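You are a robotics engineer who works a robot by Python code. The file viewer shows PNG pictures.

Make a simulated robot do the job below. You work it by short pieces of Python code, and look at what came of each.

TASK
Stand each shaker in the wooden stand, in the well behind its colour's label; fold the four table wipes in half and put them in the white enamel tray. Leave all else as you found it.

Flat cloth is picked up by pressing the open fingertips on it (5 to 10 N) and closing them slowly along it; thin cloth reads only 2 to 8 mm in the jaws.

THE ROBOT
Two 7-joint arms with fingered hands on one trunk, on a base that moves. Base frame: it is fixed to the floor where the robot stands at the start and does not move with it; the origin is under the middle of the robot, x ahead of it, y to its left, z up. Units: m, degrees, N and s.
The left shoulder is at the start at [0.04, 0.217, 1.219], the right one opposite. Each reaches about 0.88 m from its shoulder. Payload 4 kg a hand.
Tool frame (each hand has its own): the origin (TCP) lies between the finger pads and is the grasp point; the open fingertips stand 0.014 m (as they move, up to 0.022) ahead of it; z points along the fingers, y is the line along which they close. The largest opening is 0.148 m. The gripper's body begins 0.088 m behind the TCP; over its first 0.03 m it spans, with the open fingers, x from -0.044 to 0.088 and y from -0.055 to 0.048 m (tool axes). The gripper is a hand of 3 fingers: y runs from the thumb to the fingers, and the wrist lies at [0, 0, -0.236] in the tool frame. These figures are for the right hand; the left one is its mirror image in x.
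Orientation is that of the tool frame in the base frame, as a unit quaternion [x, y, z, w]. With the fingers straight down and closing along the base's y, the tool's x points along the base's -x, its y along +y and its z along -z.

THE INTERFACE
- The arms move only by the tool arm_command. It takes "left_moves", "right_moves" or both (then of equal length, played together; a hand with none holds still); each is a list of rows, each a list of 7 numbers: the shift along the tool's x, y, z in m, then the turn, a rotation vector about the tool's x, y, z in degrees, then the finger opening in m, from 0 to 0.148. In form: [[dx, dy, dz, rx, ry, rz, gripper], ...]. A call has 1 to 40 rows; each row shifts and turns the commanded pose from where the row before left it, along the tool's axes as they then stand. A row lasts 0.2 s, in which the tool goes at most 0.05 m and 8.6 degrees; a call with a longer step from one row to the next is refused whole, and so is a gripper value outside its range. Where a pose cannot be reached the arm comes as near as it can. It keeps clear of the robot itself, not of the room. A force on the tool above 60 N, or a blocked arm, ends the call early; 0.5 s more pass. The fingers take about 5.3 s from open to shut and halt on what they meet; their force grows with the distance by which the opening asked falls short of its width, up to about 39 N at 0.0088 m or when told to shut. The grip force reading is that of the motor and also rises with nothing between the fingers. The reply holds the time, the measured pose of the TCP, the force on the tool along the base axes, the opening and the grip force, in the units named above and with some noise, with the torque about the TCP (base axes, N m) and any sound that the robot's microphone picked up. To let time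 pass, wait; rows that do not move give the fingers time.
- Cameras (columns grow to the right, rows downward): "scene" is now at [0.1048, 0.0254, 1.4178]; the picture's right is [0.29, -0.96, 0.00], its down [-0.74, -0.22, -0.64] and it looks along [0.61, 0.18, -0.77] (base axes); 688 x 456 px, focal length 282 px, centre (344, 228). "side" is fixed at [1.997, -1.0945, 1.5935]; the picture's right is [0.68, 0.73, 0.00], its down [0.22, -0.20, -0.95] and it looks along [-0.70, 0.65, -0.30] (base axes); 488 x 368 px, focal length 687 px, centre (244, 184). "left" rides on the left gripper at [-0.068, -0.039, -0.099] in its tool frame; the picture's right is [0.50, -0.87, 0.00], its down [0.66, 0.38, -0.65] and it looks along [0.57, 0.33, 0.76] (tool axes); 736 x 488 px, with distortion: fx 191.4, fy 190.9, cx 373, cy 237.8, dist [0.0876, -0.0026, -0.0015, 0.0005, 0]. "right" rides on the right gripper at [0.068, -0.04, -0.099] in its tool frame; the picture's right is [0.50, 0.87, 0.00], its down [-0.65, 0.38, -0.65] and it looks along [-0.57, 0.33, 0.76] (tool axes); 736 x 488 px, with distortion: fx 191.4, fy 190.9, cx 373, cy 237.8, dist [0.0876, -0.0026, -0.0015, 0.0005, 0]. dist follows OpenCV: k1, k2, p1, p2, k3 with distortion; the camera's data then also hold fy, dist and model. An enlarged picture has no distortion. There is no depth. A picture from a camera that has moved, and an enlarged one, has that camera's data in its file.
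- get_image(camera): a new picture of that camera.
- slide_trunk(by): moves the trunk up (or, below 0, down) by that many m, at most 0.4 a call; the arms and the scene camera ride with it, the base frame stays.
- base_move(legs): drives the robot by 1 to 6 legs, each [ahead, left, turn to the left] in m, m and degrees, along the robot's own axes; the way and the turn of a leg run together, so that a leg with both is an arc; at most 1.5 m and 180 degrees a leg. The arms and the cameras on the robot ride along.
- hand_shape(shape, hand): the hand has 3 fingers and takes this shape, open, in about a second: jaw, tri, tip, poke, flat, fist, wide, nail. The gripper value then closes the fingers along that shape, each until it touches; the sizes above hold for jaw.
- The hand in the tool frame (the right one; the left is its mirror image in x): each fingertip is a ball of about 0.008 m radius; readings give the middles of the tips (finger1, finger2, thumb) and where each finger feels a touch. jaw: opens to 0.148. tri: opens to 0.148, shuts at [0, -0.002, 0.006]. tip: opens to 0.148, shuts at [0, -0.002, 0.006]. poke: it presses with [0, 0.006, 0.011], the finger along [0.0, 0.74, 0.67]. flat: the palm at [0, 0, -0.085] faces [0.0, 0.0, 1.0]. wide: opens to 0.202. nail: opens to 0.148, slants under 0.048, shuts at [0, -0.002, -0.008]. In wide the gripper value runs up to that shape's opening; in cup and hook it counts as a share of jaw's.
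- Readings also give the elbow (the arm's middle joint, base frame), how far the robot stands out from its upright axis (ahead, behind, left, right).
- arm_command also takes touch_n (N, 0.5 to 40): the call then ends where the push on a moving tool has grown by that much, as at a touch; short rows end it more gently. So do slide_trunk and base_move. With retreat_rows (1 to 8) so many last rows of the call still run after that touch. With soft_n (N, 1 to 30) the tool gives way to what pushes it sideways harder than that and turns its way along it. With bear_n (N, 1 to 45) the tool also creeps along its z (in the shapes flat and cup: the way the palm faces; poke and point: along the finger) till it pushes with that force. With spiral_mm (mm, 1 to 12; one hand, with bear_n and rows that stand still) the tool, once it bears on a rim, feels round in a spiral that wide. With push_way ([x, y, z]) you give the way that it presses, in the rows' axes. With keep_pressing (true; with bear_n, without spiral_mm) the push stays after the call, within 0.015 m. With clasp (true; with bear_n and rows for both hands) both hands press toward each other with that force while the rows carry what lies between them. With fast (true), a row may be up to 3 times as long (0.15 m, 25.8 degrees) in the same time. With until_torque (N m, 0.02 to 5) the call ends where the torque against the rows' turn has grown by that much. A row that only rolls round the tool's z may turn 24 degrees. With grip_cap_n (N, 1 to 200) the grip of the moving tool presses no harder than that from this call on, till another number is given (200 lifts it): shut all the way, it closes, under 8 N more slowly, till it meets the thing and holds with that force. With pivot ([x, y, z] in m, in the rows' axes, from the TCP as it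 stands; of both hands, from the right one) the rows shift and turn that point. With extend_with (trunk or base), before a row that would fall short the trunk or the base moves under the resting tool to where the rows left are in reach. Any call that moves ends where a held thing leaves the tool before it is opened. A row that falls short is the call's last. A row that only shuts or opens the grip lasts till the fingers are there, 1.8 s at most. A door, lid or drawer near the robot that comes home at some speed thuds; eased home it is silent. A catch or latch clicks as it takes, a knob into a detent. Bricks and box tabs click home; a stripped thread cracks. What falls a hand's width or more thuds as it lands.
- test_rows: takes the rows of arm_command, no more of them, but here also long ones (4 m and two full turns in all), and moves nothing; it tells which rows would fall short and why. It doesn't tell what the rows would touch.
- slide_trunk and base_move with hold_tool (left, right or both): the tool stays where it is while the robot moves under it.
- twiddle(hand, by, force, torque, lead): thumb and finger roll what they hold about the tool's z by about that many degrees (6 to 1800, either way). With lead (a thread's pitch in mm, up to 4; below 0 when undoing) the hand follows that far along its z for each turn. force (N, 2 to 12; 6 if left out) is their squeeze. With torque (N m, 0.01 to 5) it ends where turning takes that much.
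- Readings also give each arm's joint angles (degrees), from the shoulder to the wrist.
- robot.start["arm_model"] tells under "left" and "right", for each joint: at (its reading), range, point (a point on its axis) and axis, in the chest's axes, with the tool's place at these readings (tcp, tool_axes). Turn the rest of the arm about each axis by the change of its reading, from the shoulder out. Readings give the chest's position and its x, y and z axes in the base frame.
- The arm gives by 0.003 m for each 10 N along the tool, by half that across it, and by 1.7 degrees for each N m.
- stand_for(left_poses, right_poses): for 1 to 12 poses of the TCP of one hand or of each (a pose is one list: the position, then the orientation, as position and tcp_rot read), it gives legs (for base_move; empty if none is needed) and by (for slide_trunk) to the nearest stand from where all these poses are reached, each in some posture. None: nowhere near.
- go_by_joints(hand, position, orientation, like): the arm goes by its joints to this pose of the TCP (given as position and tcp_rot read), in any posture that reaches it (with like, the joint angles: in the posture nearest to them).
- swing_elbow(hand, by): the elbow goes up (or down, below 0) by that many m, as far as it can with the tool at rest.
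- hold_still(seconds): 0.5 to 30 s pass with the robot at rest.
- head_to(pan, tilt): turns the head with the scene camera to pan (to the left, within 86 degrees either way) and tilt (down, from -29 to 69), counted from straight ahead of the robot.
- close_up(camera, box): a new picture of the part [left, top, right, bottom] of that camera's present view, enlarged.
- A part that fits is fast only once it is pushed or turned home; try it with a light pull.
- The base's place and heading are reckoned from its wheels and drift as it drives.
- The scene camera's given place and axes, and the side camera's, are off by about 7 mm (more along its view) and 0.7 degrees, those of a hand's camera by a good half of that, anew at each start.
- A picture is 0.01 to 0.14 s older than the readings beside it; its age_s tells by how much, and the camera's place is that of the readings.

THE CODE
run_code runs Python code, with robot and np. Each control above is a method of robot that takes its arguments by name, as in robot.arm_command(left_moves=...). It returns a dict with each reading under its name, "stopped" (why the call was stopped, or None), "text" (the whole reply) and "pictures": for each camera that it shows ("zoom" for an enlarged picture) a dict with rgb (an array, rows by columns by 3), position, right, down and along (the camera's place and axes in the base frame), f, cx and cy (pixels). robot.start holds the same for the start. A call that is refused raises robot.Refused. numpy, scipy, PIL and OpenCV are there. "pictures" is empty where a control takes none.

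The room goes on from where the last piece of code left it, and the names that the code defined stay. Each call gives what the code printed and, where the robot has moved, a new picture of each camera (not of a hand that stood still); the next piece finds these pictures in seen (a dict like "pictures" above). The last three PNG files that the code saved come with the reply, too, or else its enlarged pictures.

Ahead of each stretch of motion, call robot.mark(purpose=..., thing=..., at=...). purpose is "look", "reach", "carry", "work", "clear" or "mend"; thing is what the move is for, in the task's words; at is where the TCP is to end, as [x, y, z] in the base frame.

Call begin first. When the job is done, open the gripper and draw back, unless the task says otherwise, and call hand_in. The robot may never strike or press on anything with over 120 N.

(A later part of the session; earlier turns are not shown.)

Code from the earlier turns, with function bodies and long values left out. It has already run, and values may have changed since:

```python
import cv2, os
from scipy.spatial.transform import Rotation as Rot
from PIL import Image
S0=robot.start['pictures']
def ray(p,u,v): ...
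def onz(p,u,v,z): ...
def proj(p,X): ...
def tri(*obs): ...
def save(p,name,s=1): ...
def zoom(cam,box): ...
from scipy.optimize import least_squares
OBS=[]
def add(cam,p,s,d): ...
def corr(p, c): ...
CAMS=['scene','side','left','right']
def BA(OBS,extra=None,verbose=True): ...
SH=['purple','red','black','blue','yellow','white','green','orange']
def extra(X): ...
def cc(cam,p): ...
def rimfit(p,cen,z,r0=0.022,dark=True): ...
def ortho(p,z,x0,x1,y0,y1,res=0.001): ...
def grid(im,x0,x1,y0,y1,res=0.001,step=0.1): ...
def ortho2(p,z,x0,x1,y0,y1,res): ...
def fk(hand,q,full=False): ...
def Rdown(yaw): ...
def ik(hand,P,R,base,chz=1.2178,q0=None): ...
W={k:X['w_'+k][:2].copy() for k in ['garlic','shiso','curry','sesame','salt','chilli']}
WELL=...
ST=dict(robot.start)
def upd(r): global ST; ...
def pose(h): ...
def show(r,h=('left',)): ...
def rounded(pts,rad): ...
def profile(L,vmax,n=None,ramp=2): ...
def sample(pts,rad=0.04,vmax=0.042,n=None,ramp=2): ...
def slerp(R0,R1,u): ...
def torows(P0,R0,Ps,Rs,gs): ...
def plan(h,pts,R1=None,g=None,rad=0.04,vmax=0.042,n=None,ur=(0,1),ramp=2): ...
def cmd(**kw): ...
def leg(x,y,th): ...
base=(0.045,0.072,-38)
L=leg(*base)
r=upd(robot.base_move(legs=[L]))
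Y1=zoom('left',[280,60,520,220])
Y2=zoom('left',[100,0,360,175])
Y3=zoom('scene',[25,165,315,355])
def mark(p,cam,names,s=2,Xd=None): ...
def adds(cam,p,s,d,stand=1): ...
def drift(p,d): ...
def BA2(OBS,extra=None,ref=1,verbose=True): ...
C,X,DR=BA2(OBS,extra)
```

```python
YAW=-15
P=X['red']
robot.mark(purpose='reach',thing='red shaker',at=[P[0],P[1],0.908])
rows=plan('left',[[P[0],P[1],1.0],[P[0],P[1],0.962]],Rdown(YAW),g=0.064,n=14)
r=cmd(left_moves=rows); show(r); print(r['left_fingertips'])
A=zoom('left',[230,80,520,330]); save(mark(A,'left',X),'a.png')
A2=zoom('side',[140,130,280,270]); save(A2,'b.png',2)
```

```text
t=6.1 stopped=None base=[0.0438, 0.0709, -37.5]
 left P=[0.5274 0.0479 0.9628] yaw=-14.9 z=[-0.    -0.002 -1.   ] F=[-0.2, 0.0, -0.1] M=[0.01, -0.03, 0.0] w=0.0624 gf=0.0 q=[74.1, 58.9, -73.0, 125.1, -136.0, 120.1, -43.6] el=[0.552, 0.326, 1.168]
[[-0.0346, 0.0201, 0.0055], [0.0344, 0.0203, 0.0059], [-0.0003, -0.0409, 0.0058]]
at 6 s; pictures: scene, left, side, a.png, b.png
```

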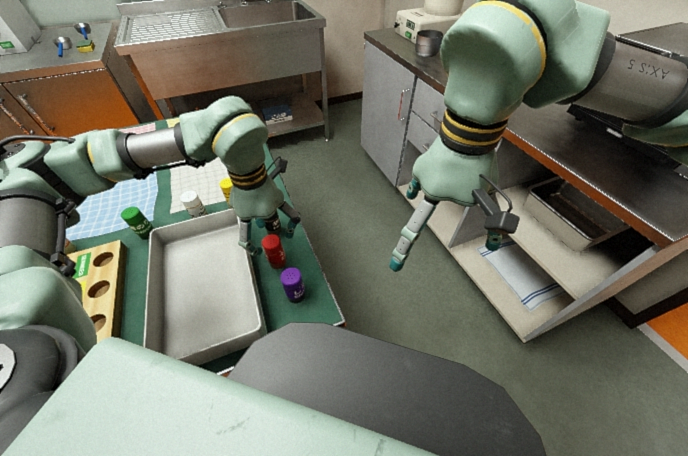

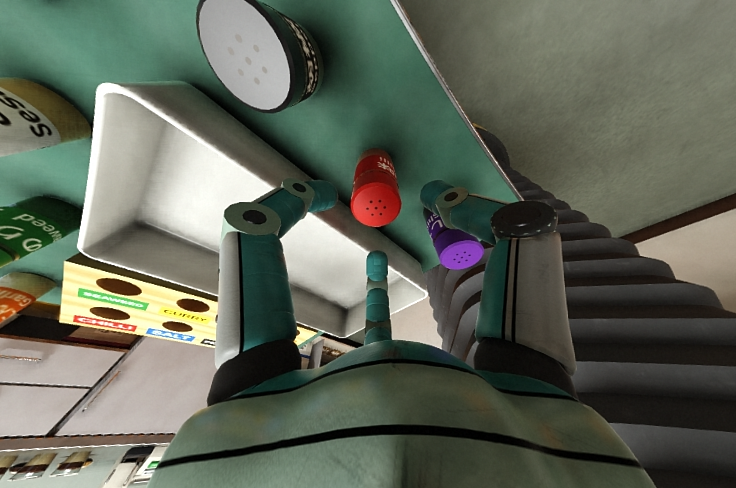

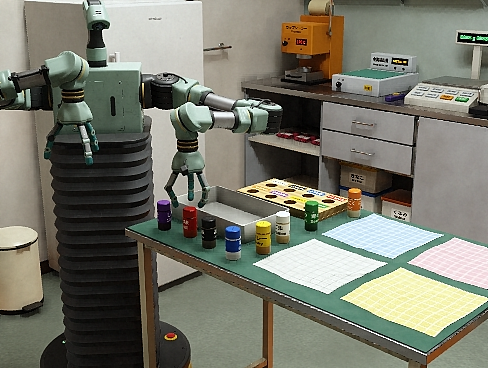

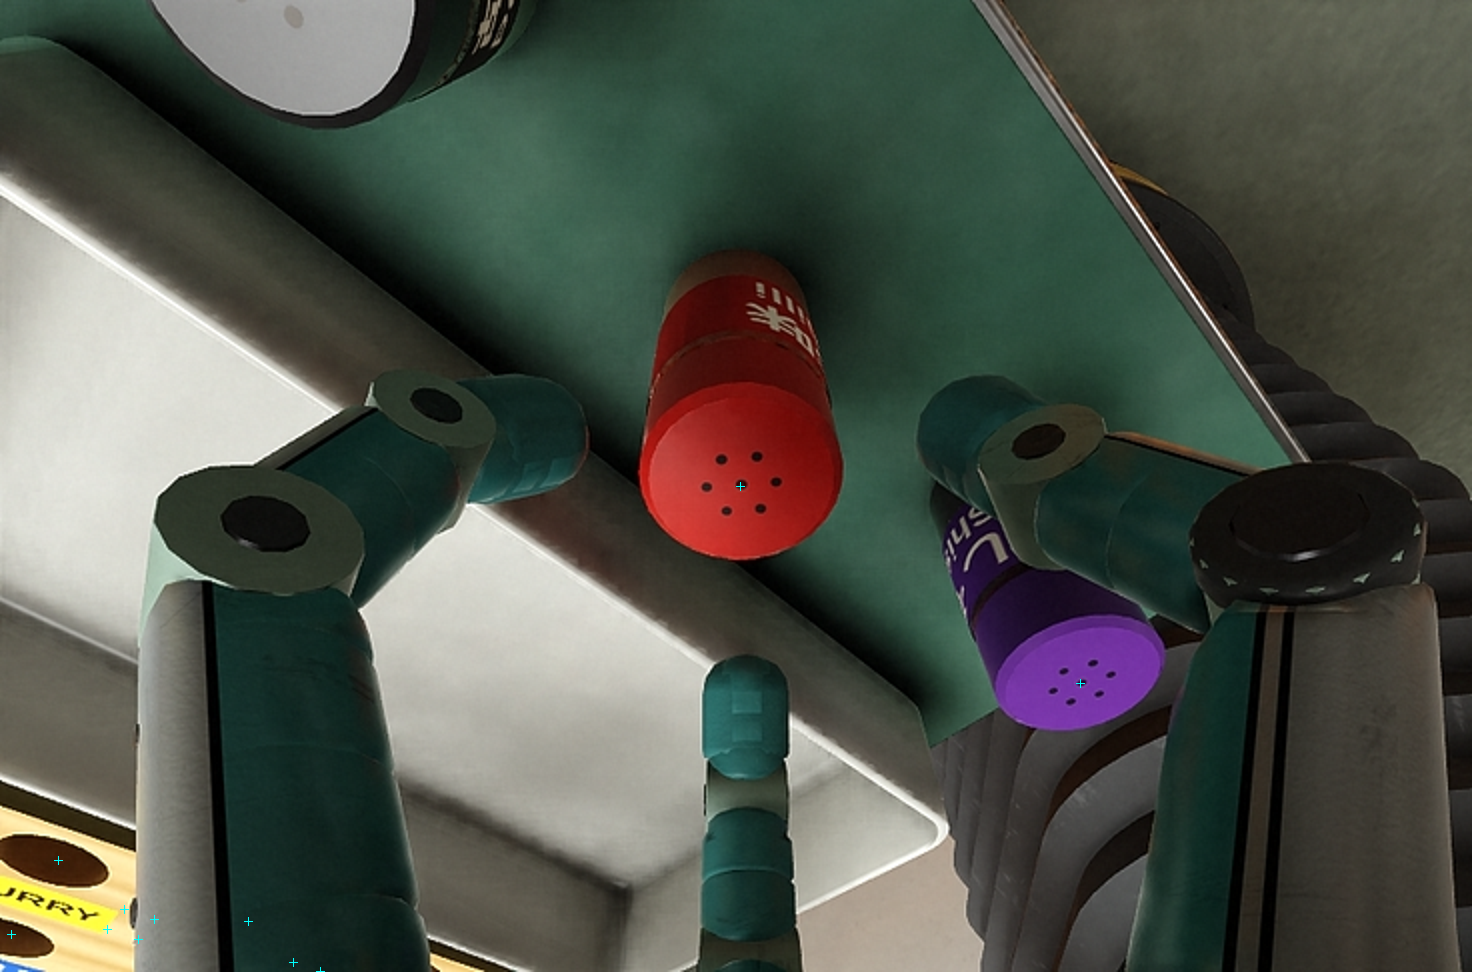

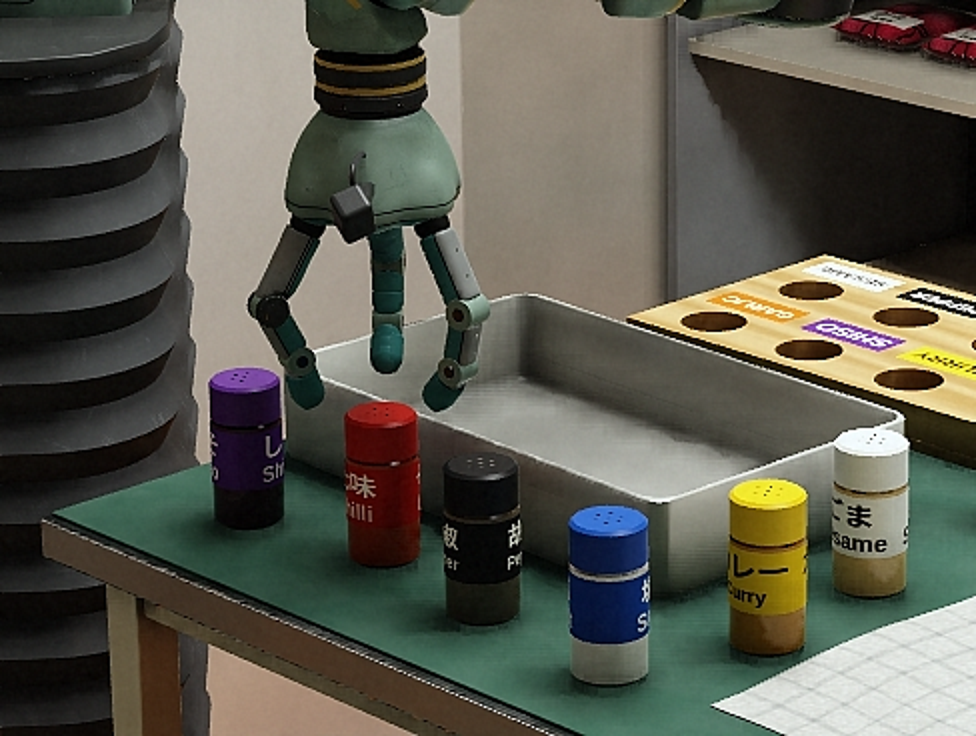

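```python
adds('left',A,2,dict(red=(741.5,485),purple=(1082,682.5)))
ZG=0.927
rows=plan('left',[[P[0],P[1],ZG]],Rdown(YAW),g=0.058,vmax=0.015)
rows+=[[0,0,0,0,0,0,0.0]]
r=cmd(left_moves=rows,grip_cap_n=15); show(r); print(r['left_fingertips']); print([l for l in r['text'].split('\n') if 'touch' in l or 'sound' in l])
G0=zoom('left',[290,130,460,300]); save(G0,'a.png',2)
```

```text
t=8.8 stopped=None base=[0.0438, 0.0709, -37.5]
 left P=[0.5278 0.0481 0.9271] yaw=-14.9 z=[-0.    -0.002 -1.   ] F=[0.2, -0.1, 0.7] M=[0.01, 0.04, 0.01] w=0.0363 gf=14.7 q=[69.3, 58.7, -74.2, 124.2, -138.5, 115.4, -42.0] el=[0.548, 0.328, 1.15]
[[-0.021, 0.013, 0.0064], [0.0207, 0.0117, 0.0054], [0.0004, -0.0248, 0.0046]]
['left_touch: [[-0.0177, 0.0094, 0.0062], [0.017, 0.0095, 0.0046], [-0.0007, -0.0199, 0.0054]]']
at 9 s; pictures: scene, left, side, a.png
```

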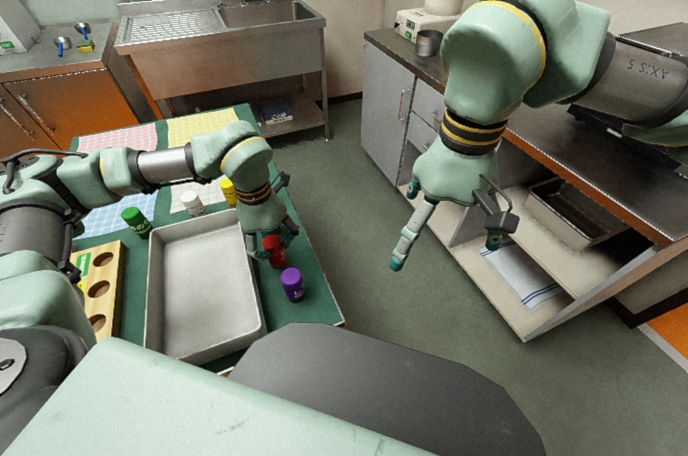

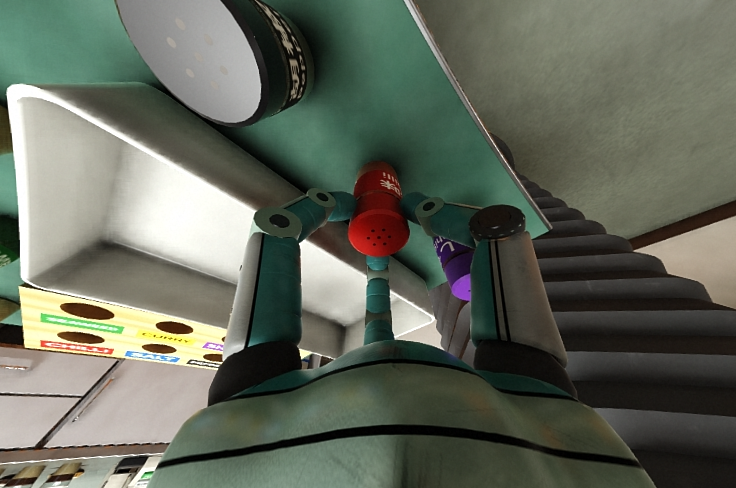

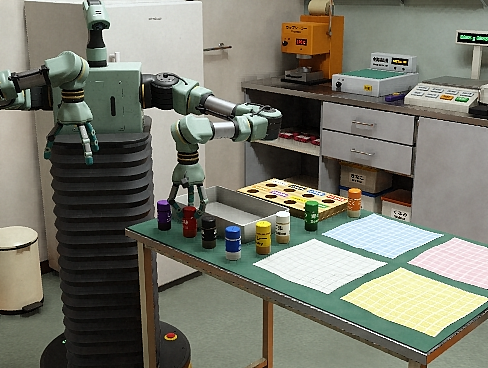

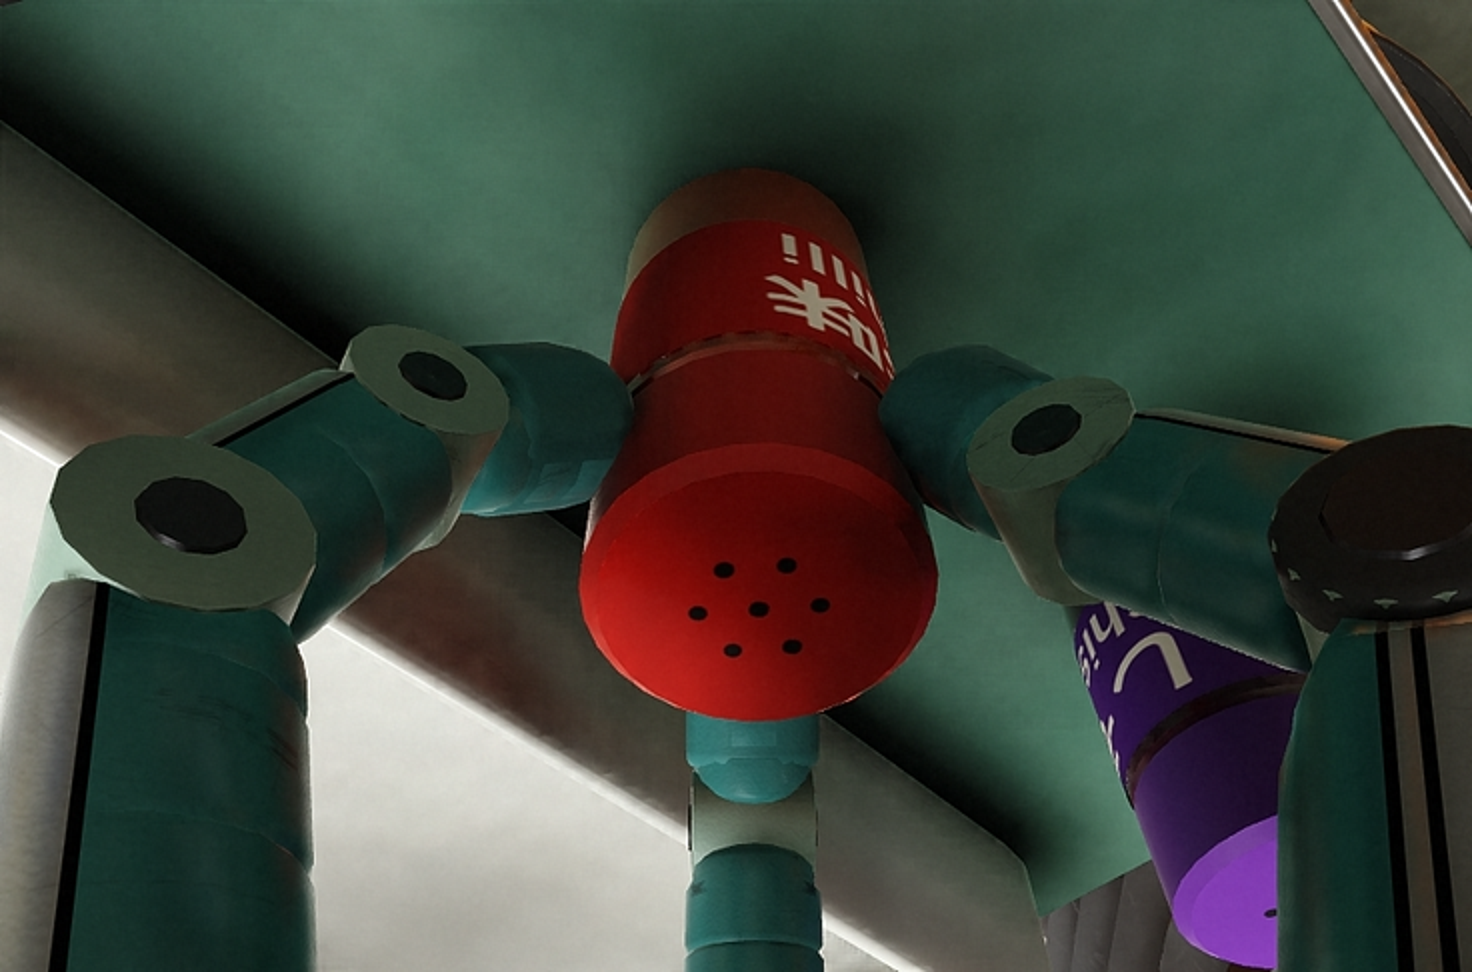

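```python
W={k[2:]:X[k][:2].copy() for k in X if k.startswith('w_')}; W['pepper']=(W['sesame']+W['salt'])/2
T=W['chilli']; ZH=0.963
robot.mark(purpose='carry',thing='red shaker',at=[T[0],T[1],0.933])
rows=plan('left',[[P[0],P[1],1.025],[T[0],T[1],1.025],[T[0],T[1],ZH]],Rdown(0),g=0.0,rad=[0,0.05,0.045,0],ur=(0.15,0.85))
print(len(rows),robot.test_rows(left_moves=rows)['text'])
r=cmd(left_moves=rows); show(r); print(r['left_fingertips'])
G1=zoom('left',[290,130,460,300]); save(mark(G1,'left',X),'a.png')
A2=zoom('side',[280,150,360,210]); save(A2,'b.png',2)
print(G1['f'],G1['cx'],G1['cy'],G0['f'],G0['cx'],G0['cy'])
```

```text
17 every row is in reach
left fingertips at the last pose, as now bent (base frame): [[0.677, 0.522, 0.96], [0.635, 0.521, 0.961], [0.656, 0.484, 0.961]]
t=12.8 stopped=None base=[0.0438, 0.0709, -37.5]
 left P=[0.6555 0.5092 0.9662] yaw=-0.2 z=[-0.002  0.006 -1.   ] F=[-0.7, 0.2, -1.8] M=[-0.03, -0.13, 0.01] w=0.0359 gf=15.4 q=[78.1, 104.9, -86.1, 80.6, -116.8, 99.7, -107.8] el=[0.375, 0.541, 1.237]
[[-0.022, 0.0117, 0.0058], [0.0207, 0.0117, 0.0054], [0.0004, -0.0248, 0.0046]]
557.5 362.5 306.1 557.5 362.5 306.1
at 13 s; pictures: scene, left, side, a.png, b.png
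```

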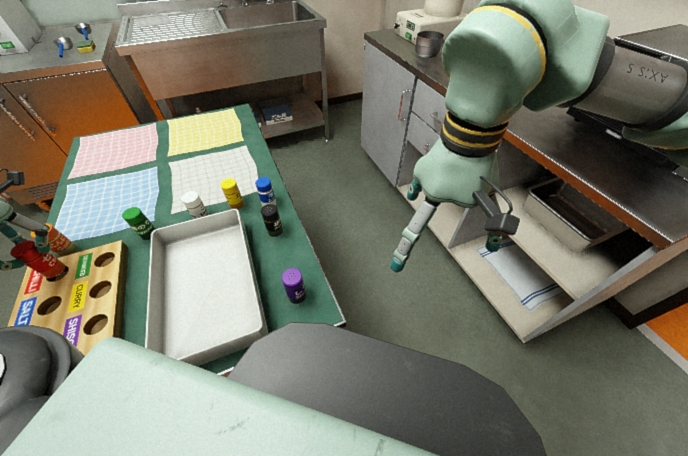

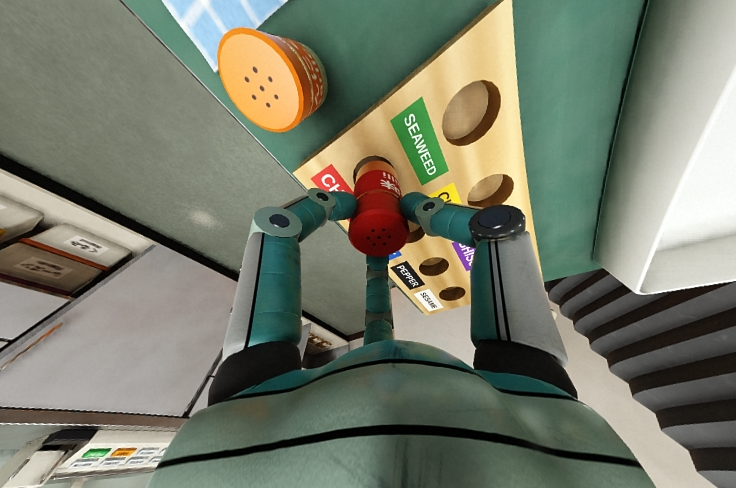

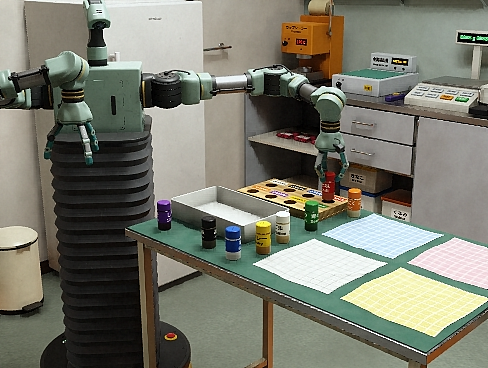

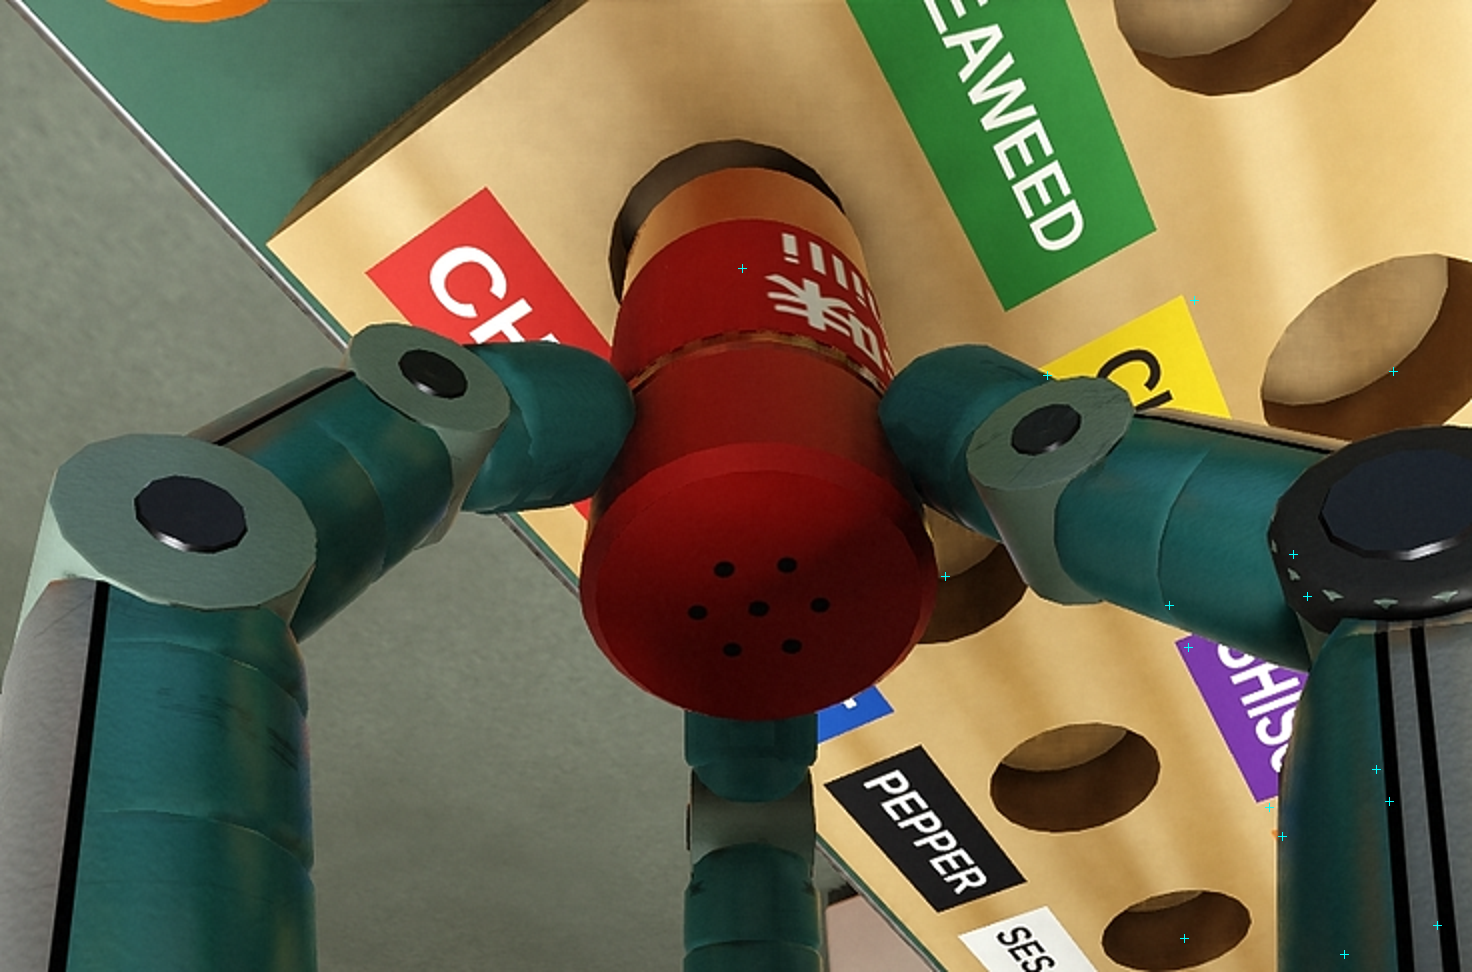

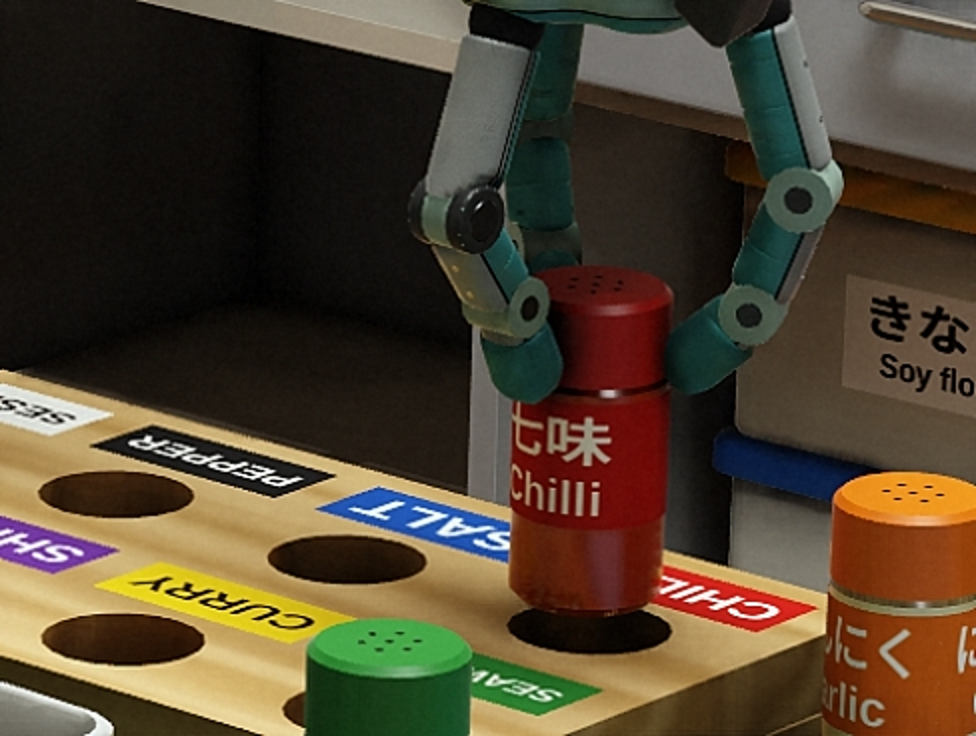

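```python
from scipy.ndimage import map_coordinates
def arcfit(p,cen,z,r0,angs,span=0.004,fixr=True,sign=None):
    g=cv2.GaussianBlur(p['rgb'].astype('f'),(0,0),0.8); pts=[]
    for a in np.radians(angs):
        rr=np.linspace(r0-span,r0+span,81)
        Pp=np.stack([cen[0]+rr*np.cos(a),cen[1]+rr*np.sin(a),np.full_like(rr,z)],1)
        uv=proj(p,Pp)-0.5
        if uv.min()<0 or uv[:,0].max()>g.shape[1]-1 or uv[:,1].max()>g.shape[0]-1: continue
        v=map_coordinates(g[:,:,0],[uv[:,1],uv[:,0]],order=1)
        d=np.gradient(v)*sign; i=np.argmax(d); pts.append(Pp[i,:2])
    pts=np.array(pts)
    s=least_squares(lambda x:np.linalg.norm(pts-x[:2],axis=1)-(r0 if fixr else x[2]),[cen[0],cen[1],r0],loss='cauchy',f_scale=0.0003)
    return s.x,float(np.median(np.abs(s.fun))),pts
def circ(im,p,c,z,r,col,s=2):
    a=np.linspace(0,2*np.pi,60); uv=proj(p,np.stack([c[0]+r*np.cos(a),c[1]+r*np.sin(a),np.full_like(a,z)],1))*s
    for u,v in uv: cv2.circle(im,(int(u),int(v)),1,col,-1)
r=robot.get_image(camera='left'); print(r.keys()); upd(r); show(r); F1=r['pictures']['left']
G1=zoom('left',[290,130,460,300]); q=cc('left',G1); print(G1['position'],F1['position'],seen['left']['position'])
Pc,Rc=pose('left')
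w=arcfit(q,T,0.8823,0.0212,np.arange(-110,50,4),sign=1); print('well',w[:2])
zb=Pc[2]-0.074
b=arcfit(q,Pc[:2],zb,0.020,np.arange(-80,30,4),span=0.002,sign=-1); print('foot',b[:2],zb)
print('top',onz(q,758.5/2,608/2,Pc[2]+0.0107))
im=mark(G1,'left',[]); circ(im,q,w[0],0.8823,0.0212,(0,255,255)); circ(im,q,b[0],zb,0.02,(0,255,0)); save(im[:600,400:1100],'a.png',2)
G2=zoom('left',[200,0,560,330]); save(mark(G2,'left',X),'b.png')
for k in ['seaweed','pepper']: print(k,W[k],arcfit(cc('left',G2),W[k],0.8823,0.0212,np.arange(0,360,5),sign=1,fixr=False)[:2])
```

```text
dict_keys(['stopped', 'text', 'taken', 'pictures'])
t=None stopped=None base=None
 left P=[0.6555 0.5092 0.9662] yaw=-0.2 z=[-0.002  0.006 -1.   ] F=None M=None w=None gf=None q=None el=None
[0.7234 0.4689 1.0653] [0.7234 0.4689 1.0653] [0.7234 0.4689 1.0653]
well (array([0.6558, 0.5113, 0.0212]), 7.448544949261587e-05)
foot (array([0.6548, 0.5092, 0.02  ]), 3.340970434050246e-05) 0.8922
top [0.6567 0.5074 0.9769]
seaweed [0.6585 0.4193] (array([0.66  , 0.4204, 0.0211]), 8.906995028052159e-05)
pepper [0.4903 0.5027] (array([0.4939, 0.5039, 0.021 ]), 0.0001897726258656158)
at 13 s; pictures: a.png, b.png
```

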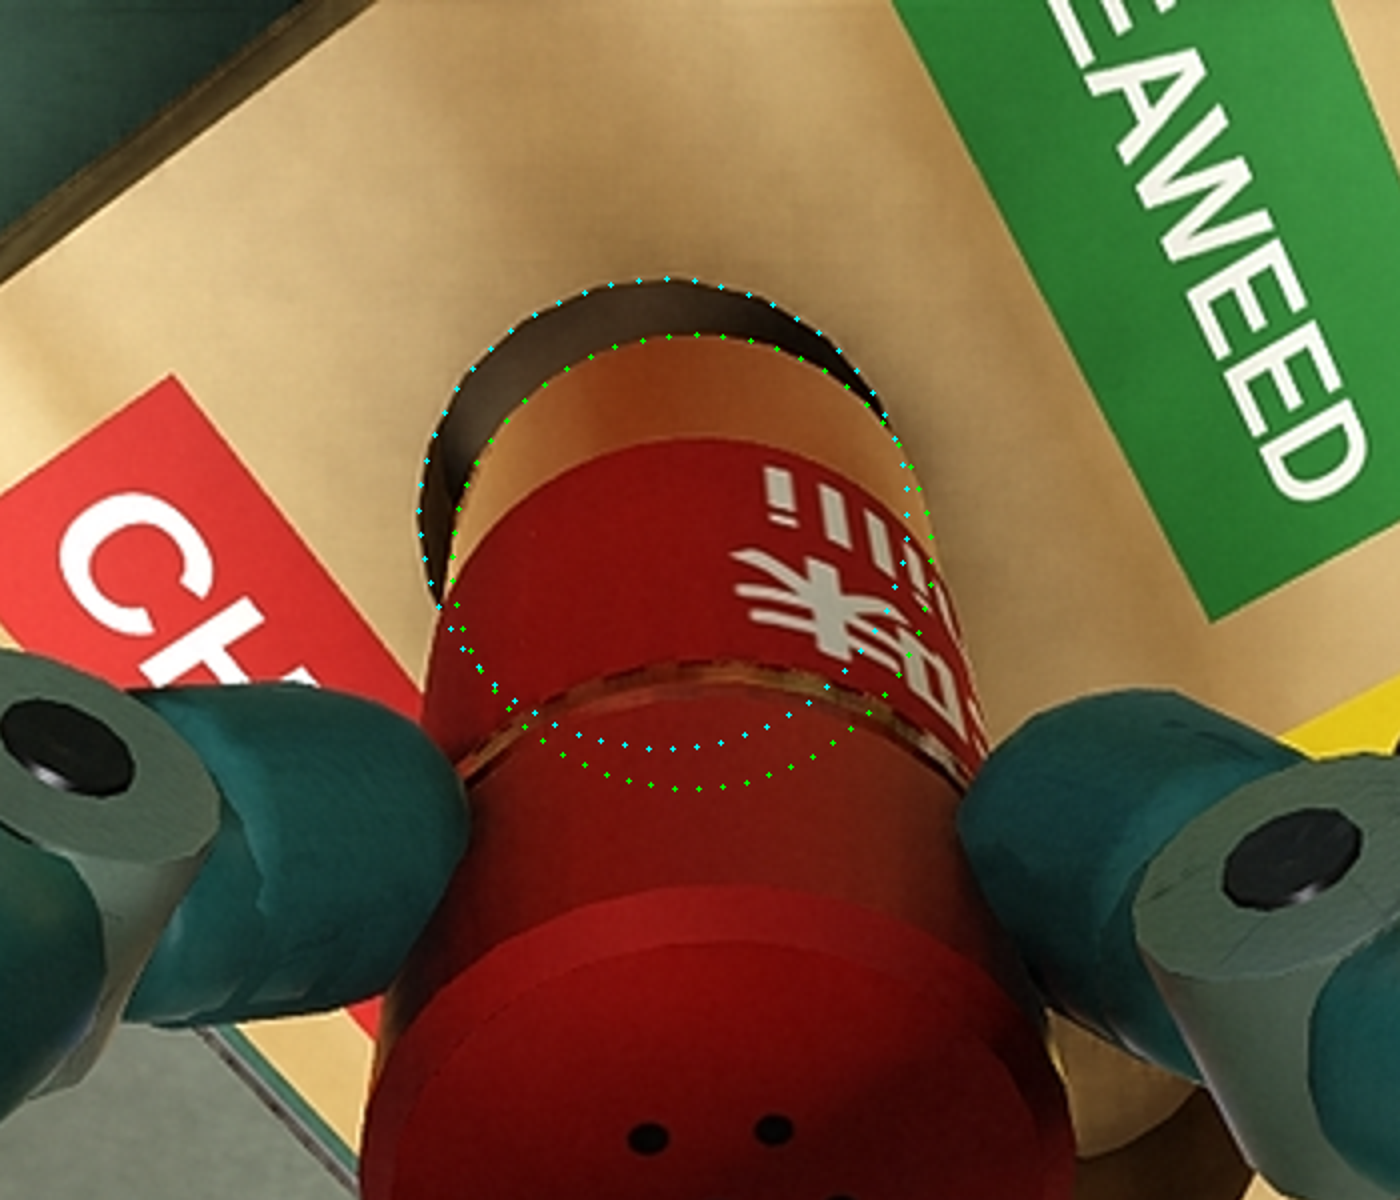

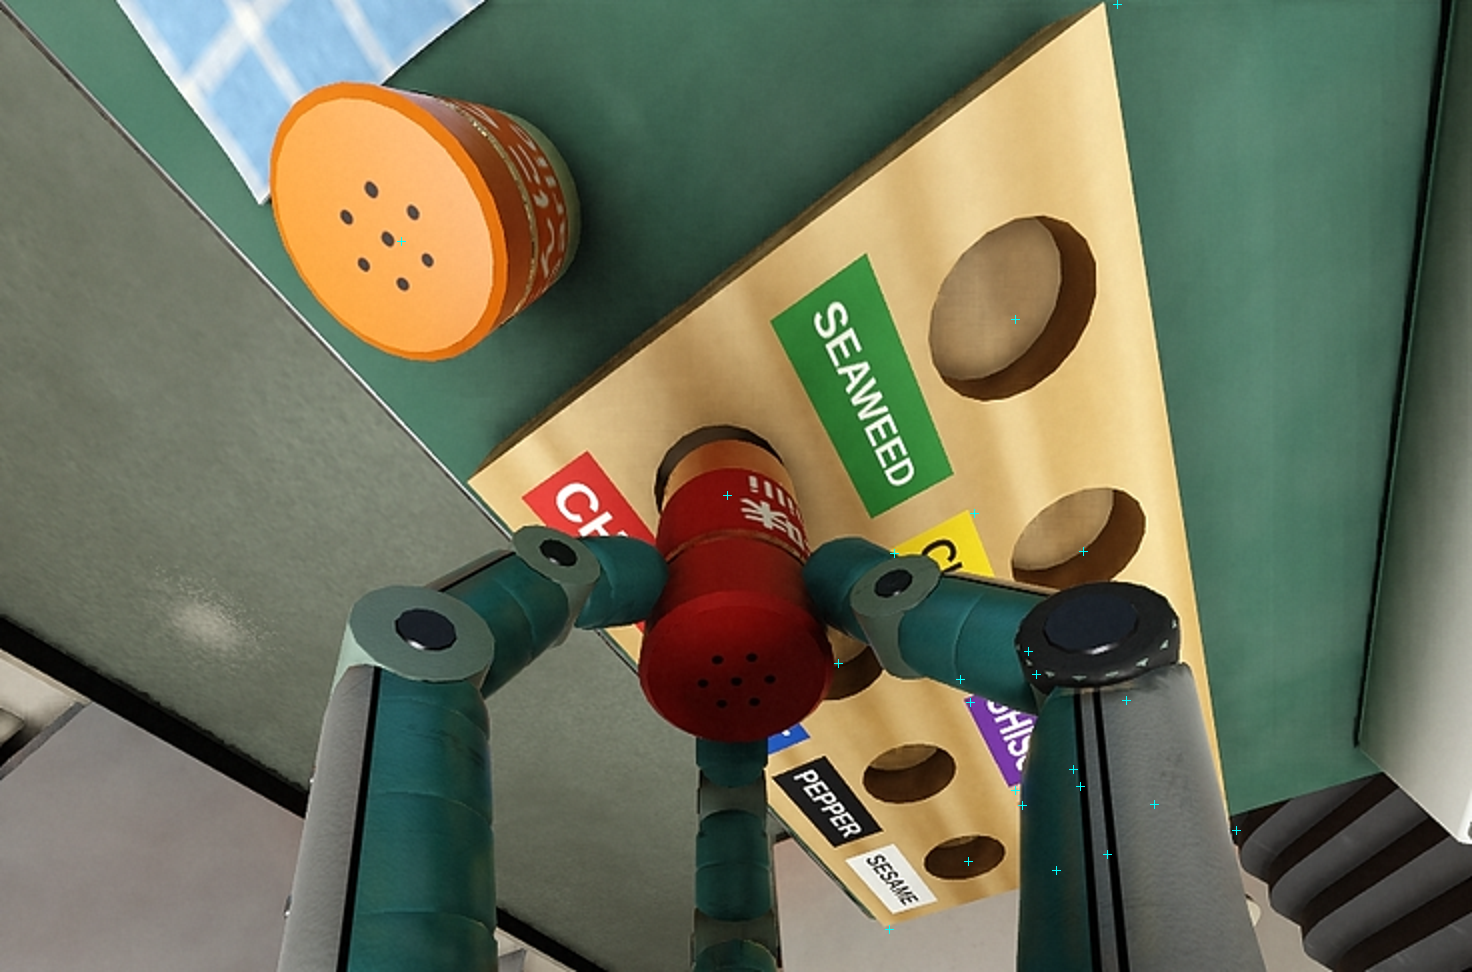

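```python
Pc,Rc=pose('left'); tgt=Pc[:2]+[0.0006,0.0017]
Ps=[np.r_[tgt,z] for z in (0.9605,0.954,0.948,0.943,0.939,0.936,0.933,0.930)]
rows=torows(Pc,Rc,Ps,[Rc]*len(Ps),[0]*len(Ps))
r=cmd(left_moves=rows,touch_n=4); show(r); print(r['text'][:300])
A2=zoom('side',[280,150,360,210]); save(A2,'b.png',2)
```

```text
t=15.1 stopped=stopped in row 8 (left hand): the force on the tool changed by as much as was asked; the commanded pose now lies on the row's line, as far along as the tool got base=[0.0438, 0.0709, -37.5]
 left P=[0.6572 0.5112 0.9346] yaw=-0.3 z=[-0.002  0.006 -1.   ] F=[-0.7, 1.2, -0.6] M=[-0.09, 0.11, 0.0] w=0.0363 gf=14.8 q=[80.6, 103.8, -93.3, 79.1, -113.7, 93.5, -105.9] el=[0.381, 0.538, 1.228]
time: 15.1
left_position: [0.6572, 0.5112, 0.9346]
left_tcp_rot: [0.003, 1.0, 0.003, -0.001]
left_ft_force: [-0.7, 1.2, -0.6]
left_moment: [-0.09, 0.11, 0.0]
left_grip_width: 0.0363
left_finger_force: 14.8
left_shape: jaw
left_fingertips: [[-0.022, 0.0117, 0.0058], [0.0207, 0.0117, 0.0054], [0.0004,
at 15 s; pictures: scene, left, side, b.png
```

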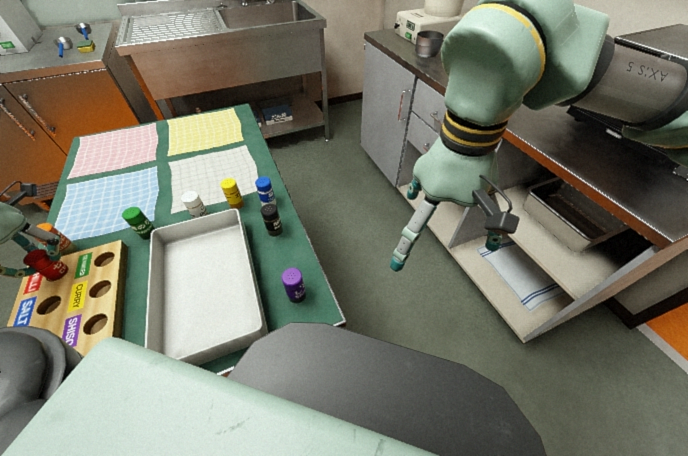

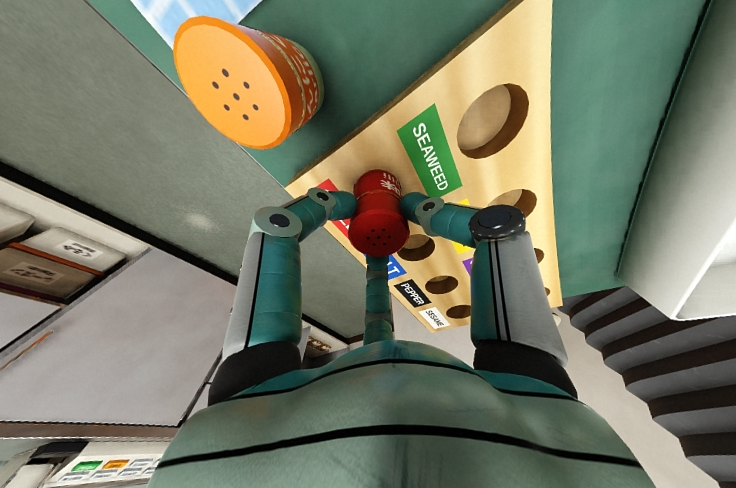

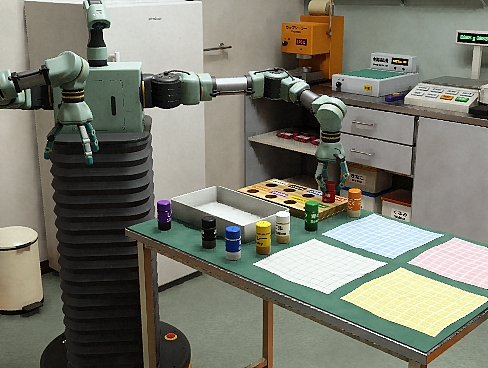

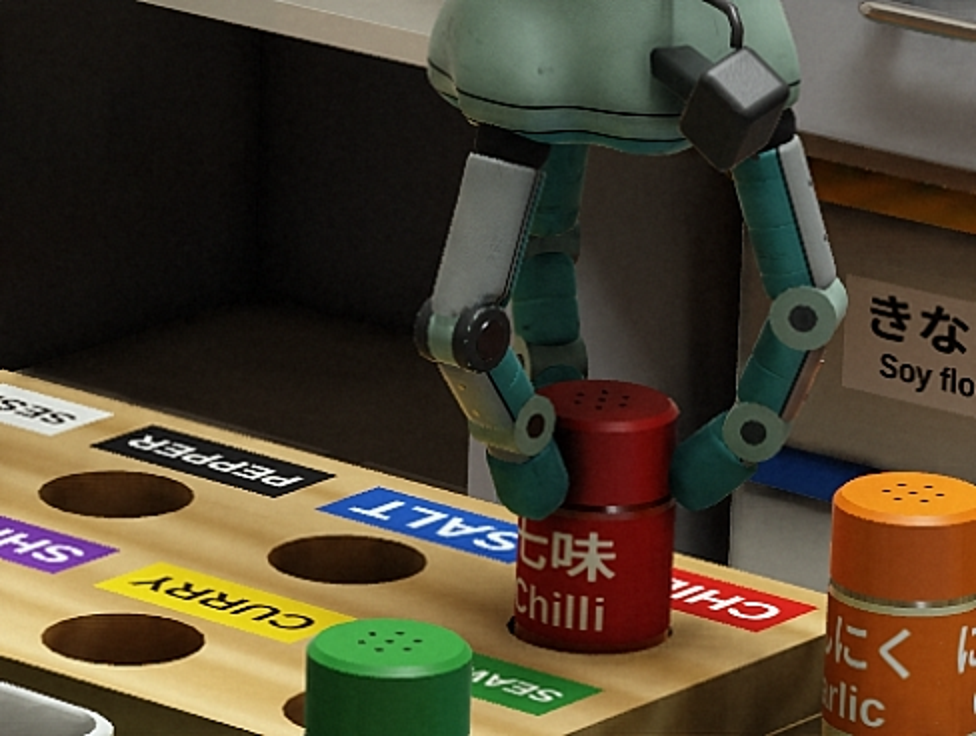

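```python
G2=zoom('left',[300,30,600,340]); q=cc('left',G2)
for k in ['seaweed','salt','pepper']: print(k,W[k],arcfit(q,W[k],0.8823,0.0212,np.arange(0,360,5),sign=1,fixr=False)[:2])
def pick(k,yaw=-10,zt=1.0):
    Pc,Rc=pose('left'); P=X[k]
    robot.mark(purpose='clear',thing=HELD+' shaker',at=[Pc[0],Pc[1],zt])
    r=cmd(left_moves=[[0,0,0,0,0,0,0.056]])
    robot.mark(purpose='reach',thing=k+' shaker',at=[P[0],P[1],ZG])
    rows=plan('left',[[Pc[0],Pc[1],zt],[P[0],P[1],zt],[P[0],P[1],0.958]],Rdown(yaw),g=lambda t:0.056 if t<0.2 else 0.062,rad=[0,0.03,0.03,0],ur=(0.15,0.85))
    r=cmd(left_moves=rows); show(r)
    if r['stopped']: return False
    Pc,Rc=pose('left')
    if np.linalg.norm(Pc[:2]-P[:2])>0.007: return False
    Ps=[[P[0],P[1],z] for z in (0.947,0.935,ZG)]
    rows=torows(Pc,Rc,np.array(Ps),[Rdown(yaw)]*3,[0.058]*3)+[[0,0,0,0,0,0,0.0]]
    r=cmd(left_moves=rows,grip_cap_n=15); show(r); print([l for l in r['text'].split('\n') if 'touch' in l or 'sound' in l])
    return (not r['stopped']) and 0.033<r['left_grip_width']<0.041
def carry(k,yaw=0,zt=1.05):
    global ZGA
    Pc,Rc=pose('left'); T=W[WELL[k]]; ZGA=Pc[2]
    robot.mark(purpose='carry',thing=k+' shaker',at=[T[0],T[1],0.9346])
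    rows=plan('left',[[Pc[0],Pc[1],zt],[T[0],T[1],zt],[T[0],T[1],0.964]],Rdown(yaw),g=0.0,rad=[0,0.045,0.04,0],ur=(0.15,0.85),ramp=3)
    r=cmd(left_moves=rows); show(r)
    return not r['stopped']
def measure(k,sign=-1):
    Pc,Rc=pose('left'); T=W[WELL[k]]; yaw=np.degrees(np.arctan2(-Rc[1,0],-Rc[0,0]))
    G1=zoom('left',[290,130,460,300]); q=cc('left',G1)
    w=arcfit(q,T,0.8823,0.0212,np.arange(-90,40,4)+yaw,sign=1,span=0.003)
    zb=Pc[2]-(ZGA-0.853)
    b=arcfit(q,Pc[:2]+Rc[:2,2]*0.074,zb,0.020,np.arange(-80,30,4)+yaw,span=0.002,sign=sign)
    print('model',T,'well',w[0][:2],round(w[1],5),'foot',b[0][:2],round(b[1],5),'zb',zb,'corr',w[0][:2]-b[0][:2],'model-tcp',T-Pc[:2])
    im=mark(G1,'left',[]); circ(im,q,w[0],0.8823,0.0212,(0,255,255)); circ(im,q,b[0],zb,0.02,(0,255,0)); save(im[50:750,400:1100],'a.png')
    u,v=proj(cc('side',S0['side']),[T[0],T[1],0.92])[0]
    A2=zoom('side',[int(u-40),int(v-30),int(u+40),int(v+30)]); save(A2,'b.png',2)
    return w[0][:2]-b[0][:2]
HELD='red'
if pick('blue'):
    HELD='blue'
    if carry('blue'): d=measure('blue')
```

```text
seaweed [0.6585 0.4193] (array([0.6602, 0.4204, 0.0211]), 7.067618346381227e-05)
salt [0.5721 0.5064] (array([0.5751, 0.5075, 0.0211]), 0.0002019206177330795)
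pepper [0.4903 0.5027] (array([0.4941, 0.5038, 0.0211]), 0.00014076991257162136)
t=20.1 stopped=None base=[0.0438, 0.0709, -37.5]
 left P=[0.7327 0.0316 0.9579] yaw=-9.8 z=[-0.002  0.002 -1.   ] F=[0.5, 0.3, -0.2] M=[-0.05, 0.06, 0.01] w=0.0612 gf=0.1 q=[80.2, 49.0, -76.6, 73.5, -136.2, 115.0, -76.8] el=[0.567, 0.262, 1.183]
t=22.7 stopped=None base=[0.0438, 0.0709, -37.5]
 left P=[0.7319 0.0311 0.9268] yaw=-10.3 z=[ 0.002 -0.    -1.   ] F=[0.8, 0.7, -0.4] M=[-0.12, 0.12, 0.01] w=0.0374 gf=10.3 q=[76.4, 48.7, -75.7, 73.3, -136.0, 110.8, -75.2] el=[0.565, 0.262, 1.166]
['left_touch: [[-0.0196, 0.01, 0.0056], [0.0161, 0.0097, 0.0048], [-0.0011, -0.019, 0.0054]]']
t=27.2 stopped=None base=[0.0438, 0.0709, -37.5]
 left P=[0.5702 0.5061 0.9627] yaw=0.1 z=[-0.002 -0.004 -1.   ] F=[0.0, 0.5, -1.3] M=[-0.09, -0.01, 0.01] w=0.0367 gf=15.1 q=[98.3, 118.5, -97.1, 100.3, -129.5, 110.5, -106.0] el=[0.295, 0.571, 1.199]
model [0.5721 0.5064] well [0.5741 0.5074] 7e-05 foot [0.5699 0.5066] 6e-05 zb 0.8889 corr [0.0043 0.0008] model-tcp [0.0019 0.0003]
at 27 s; pictures: scene, left, side, a.png, b.png
```

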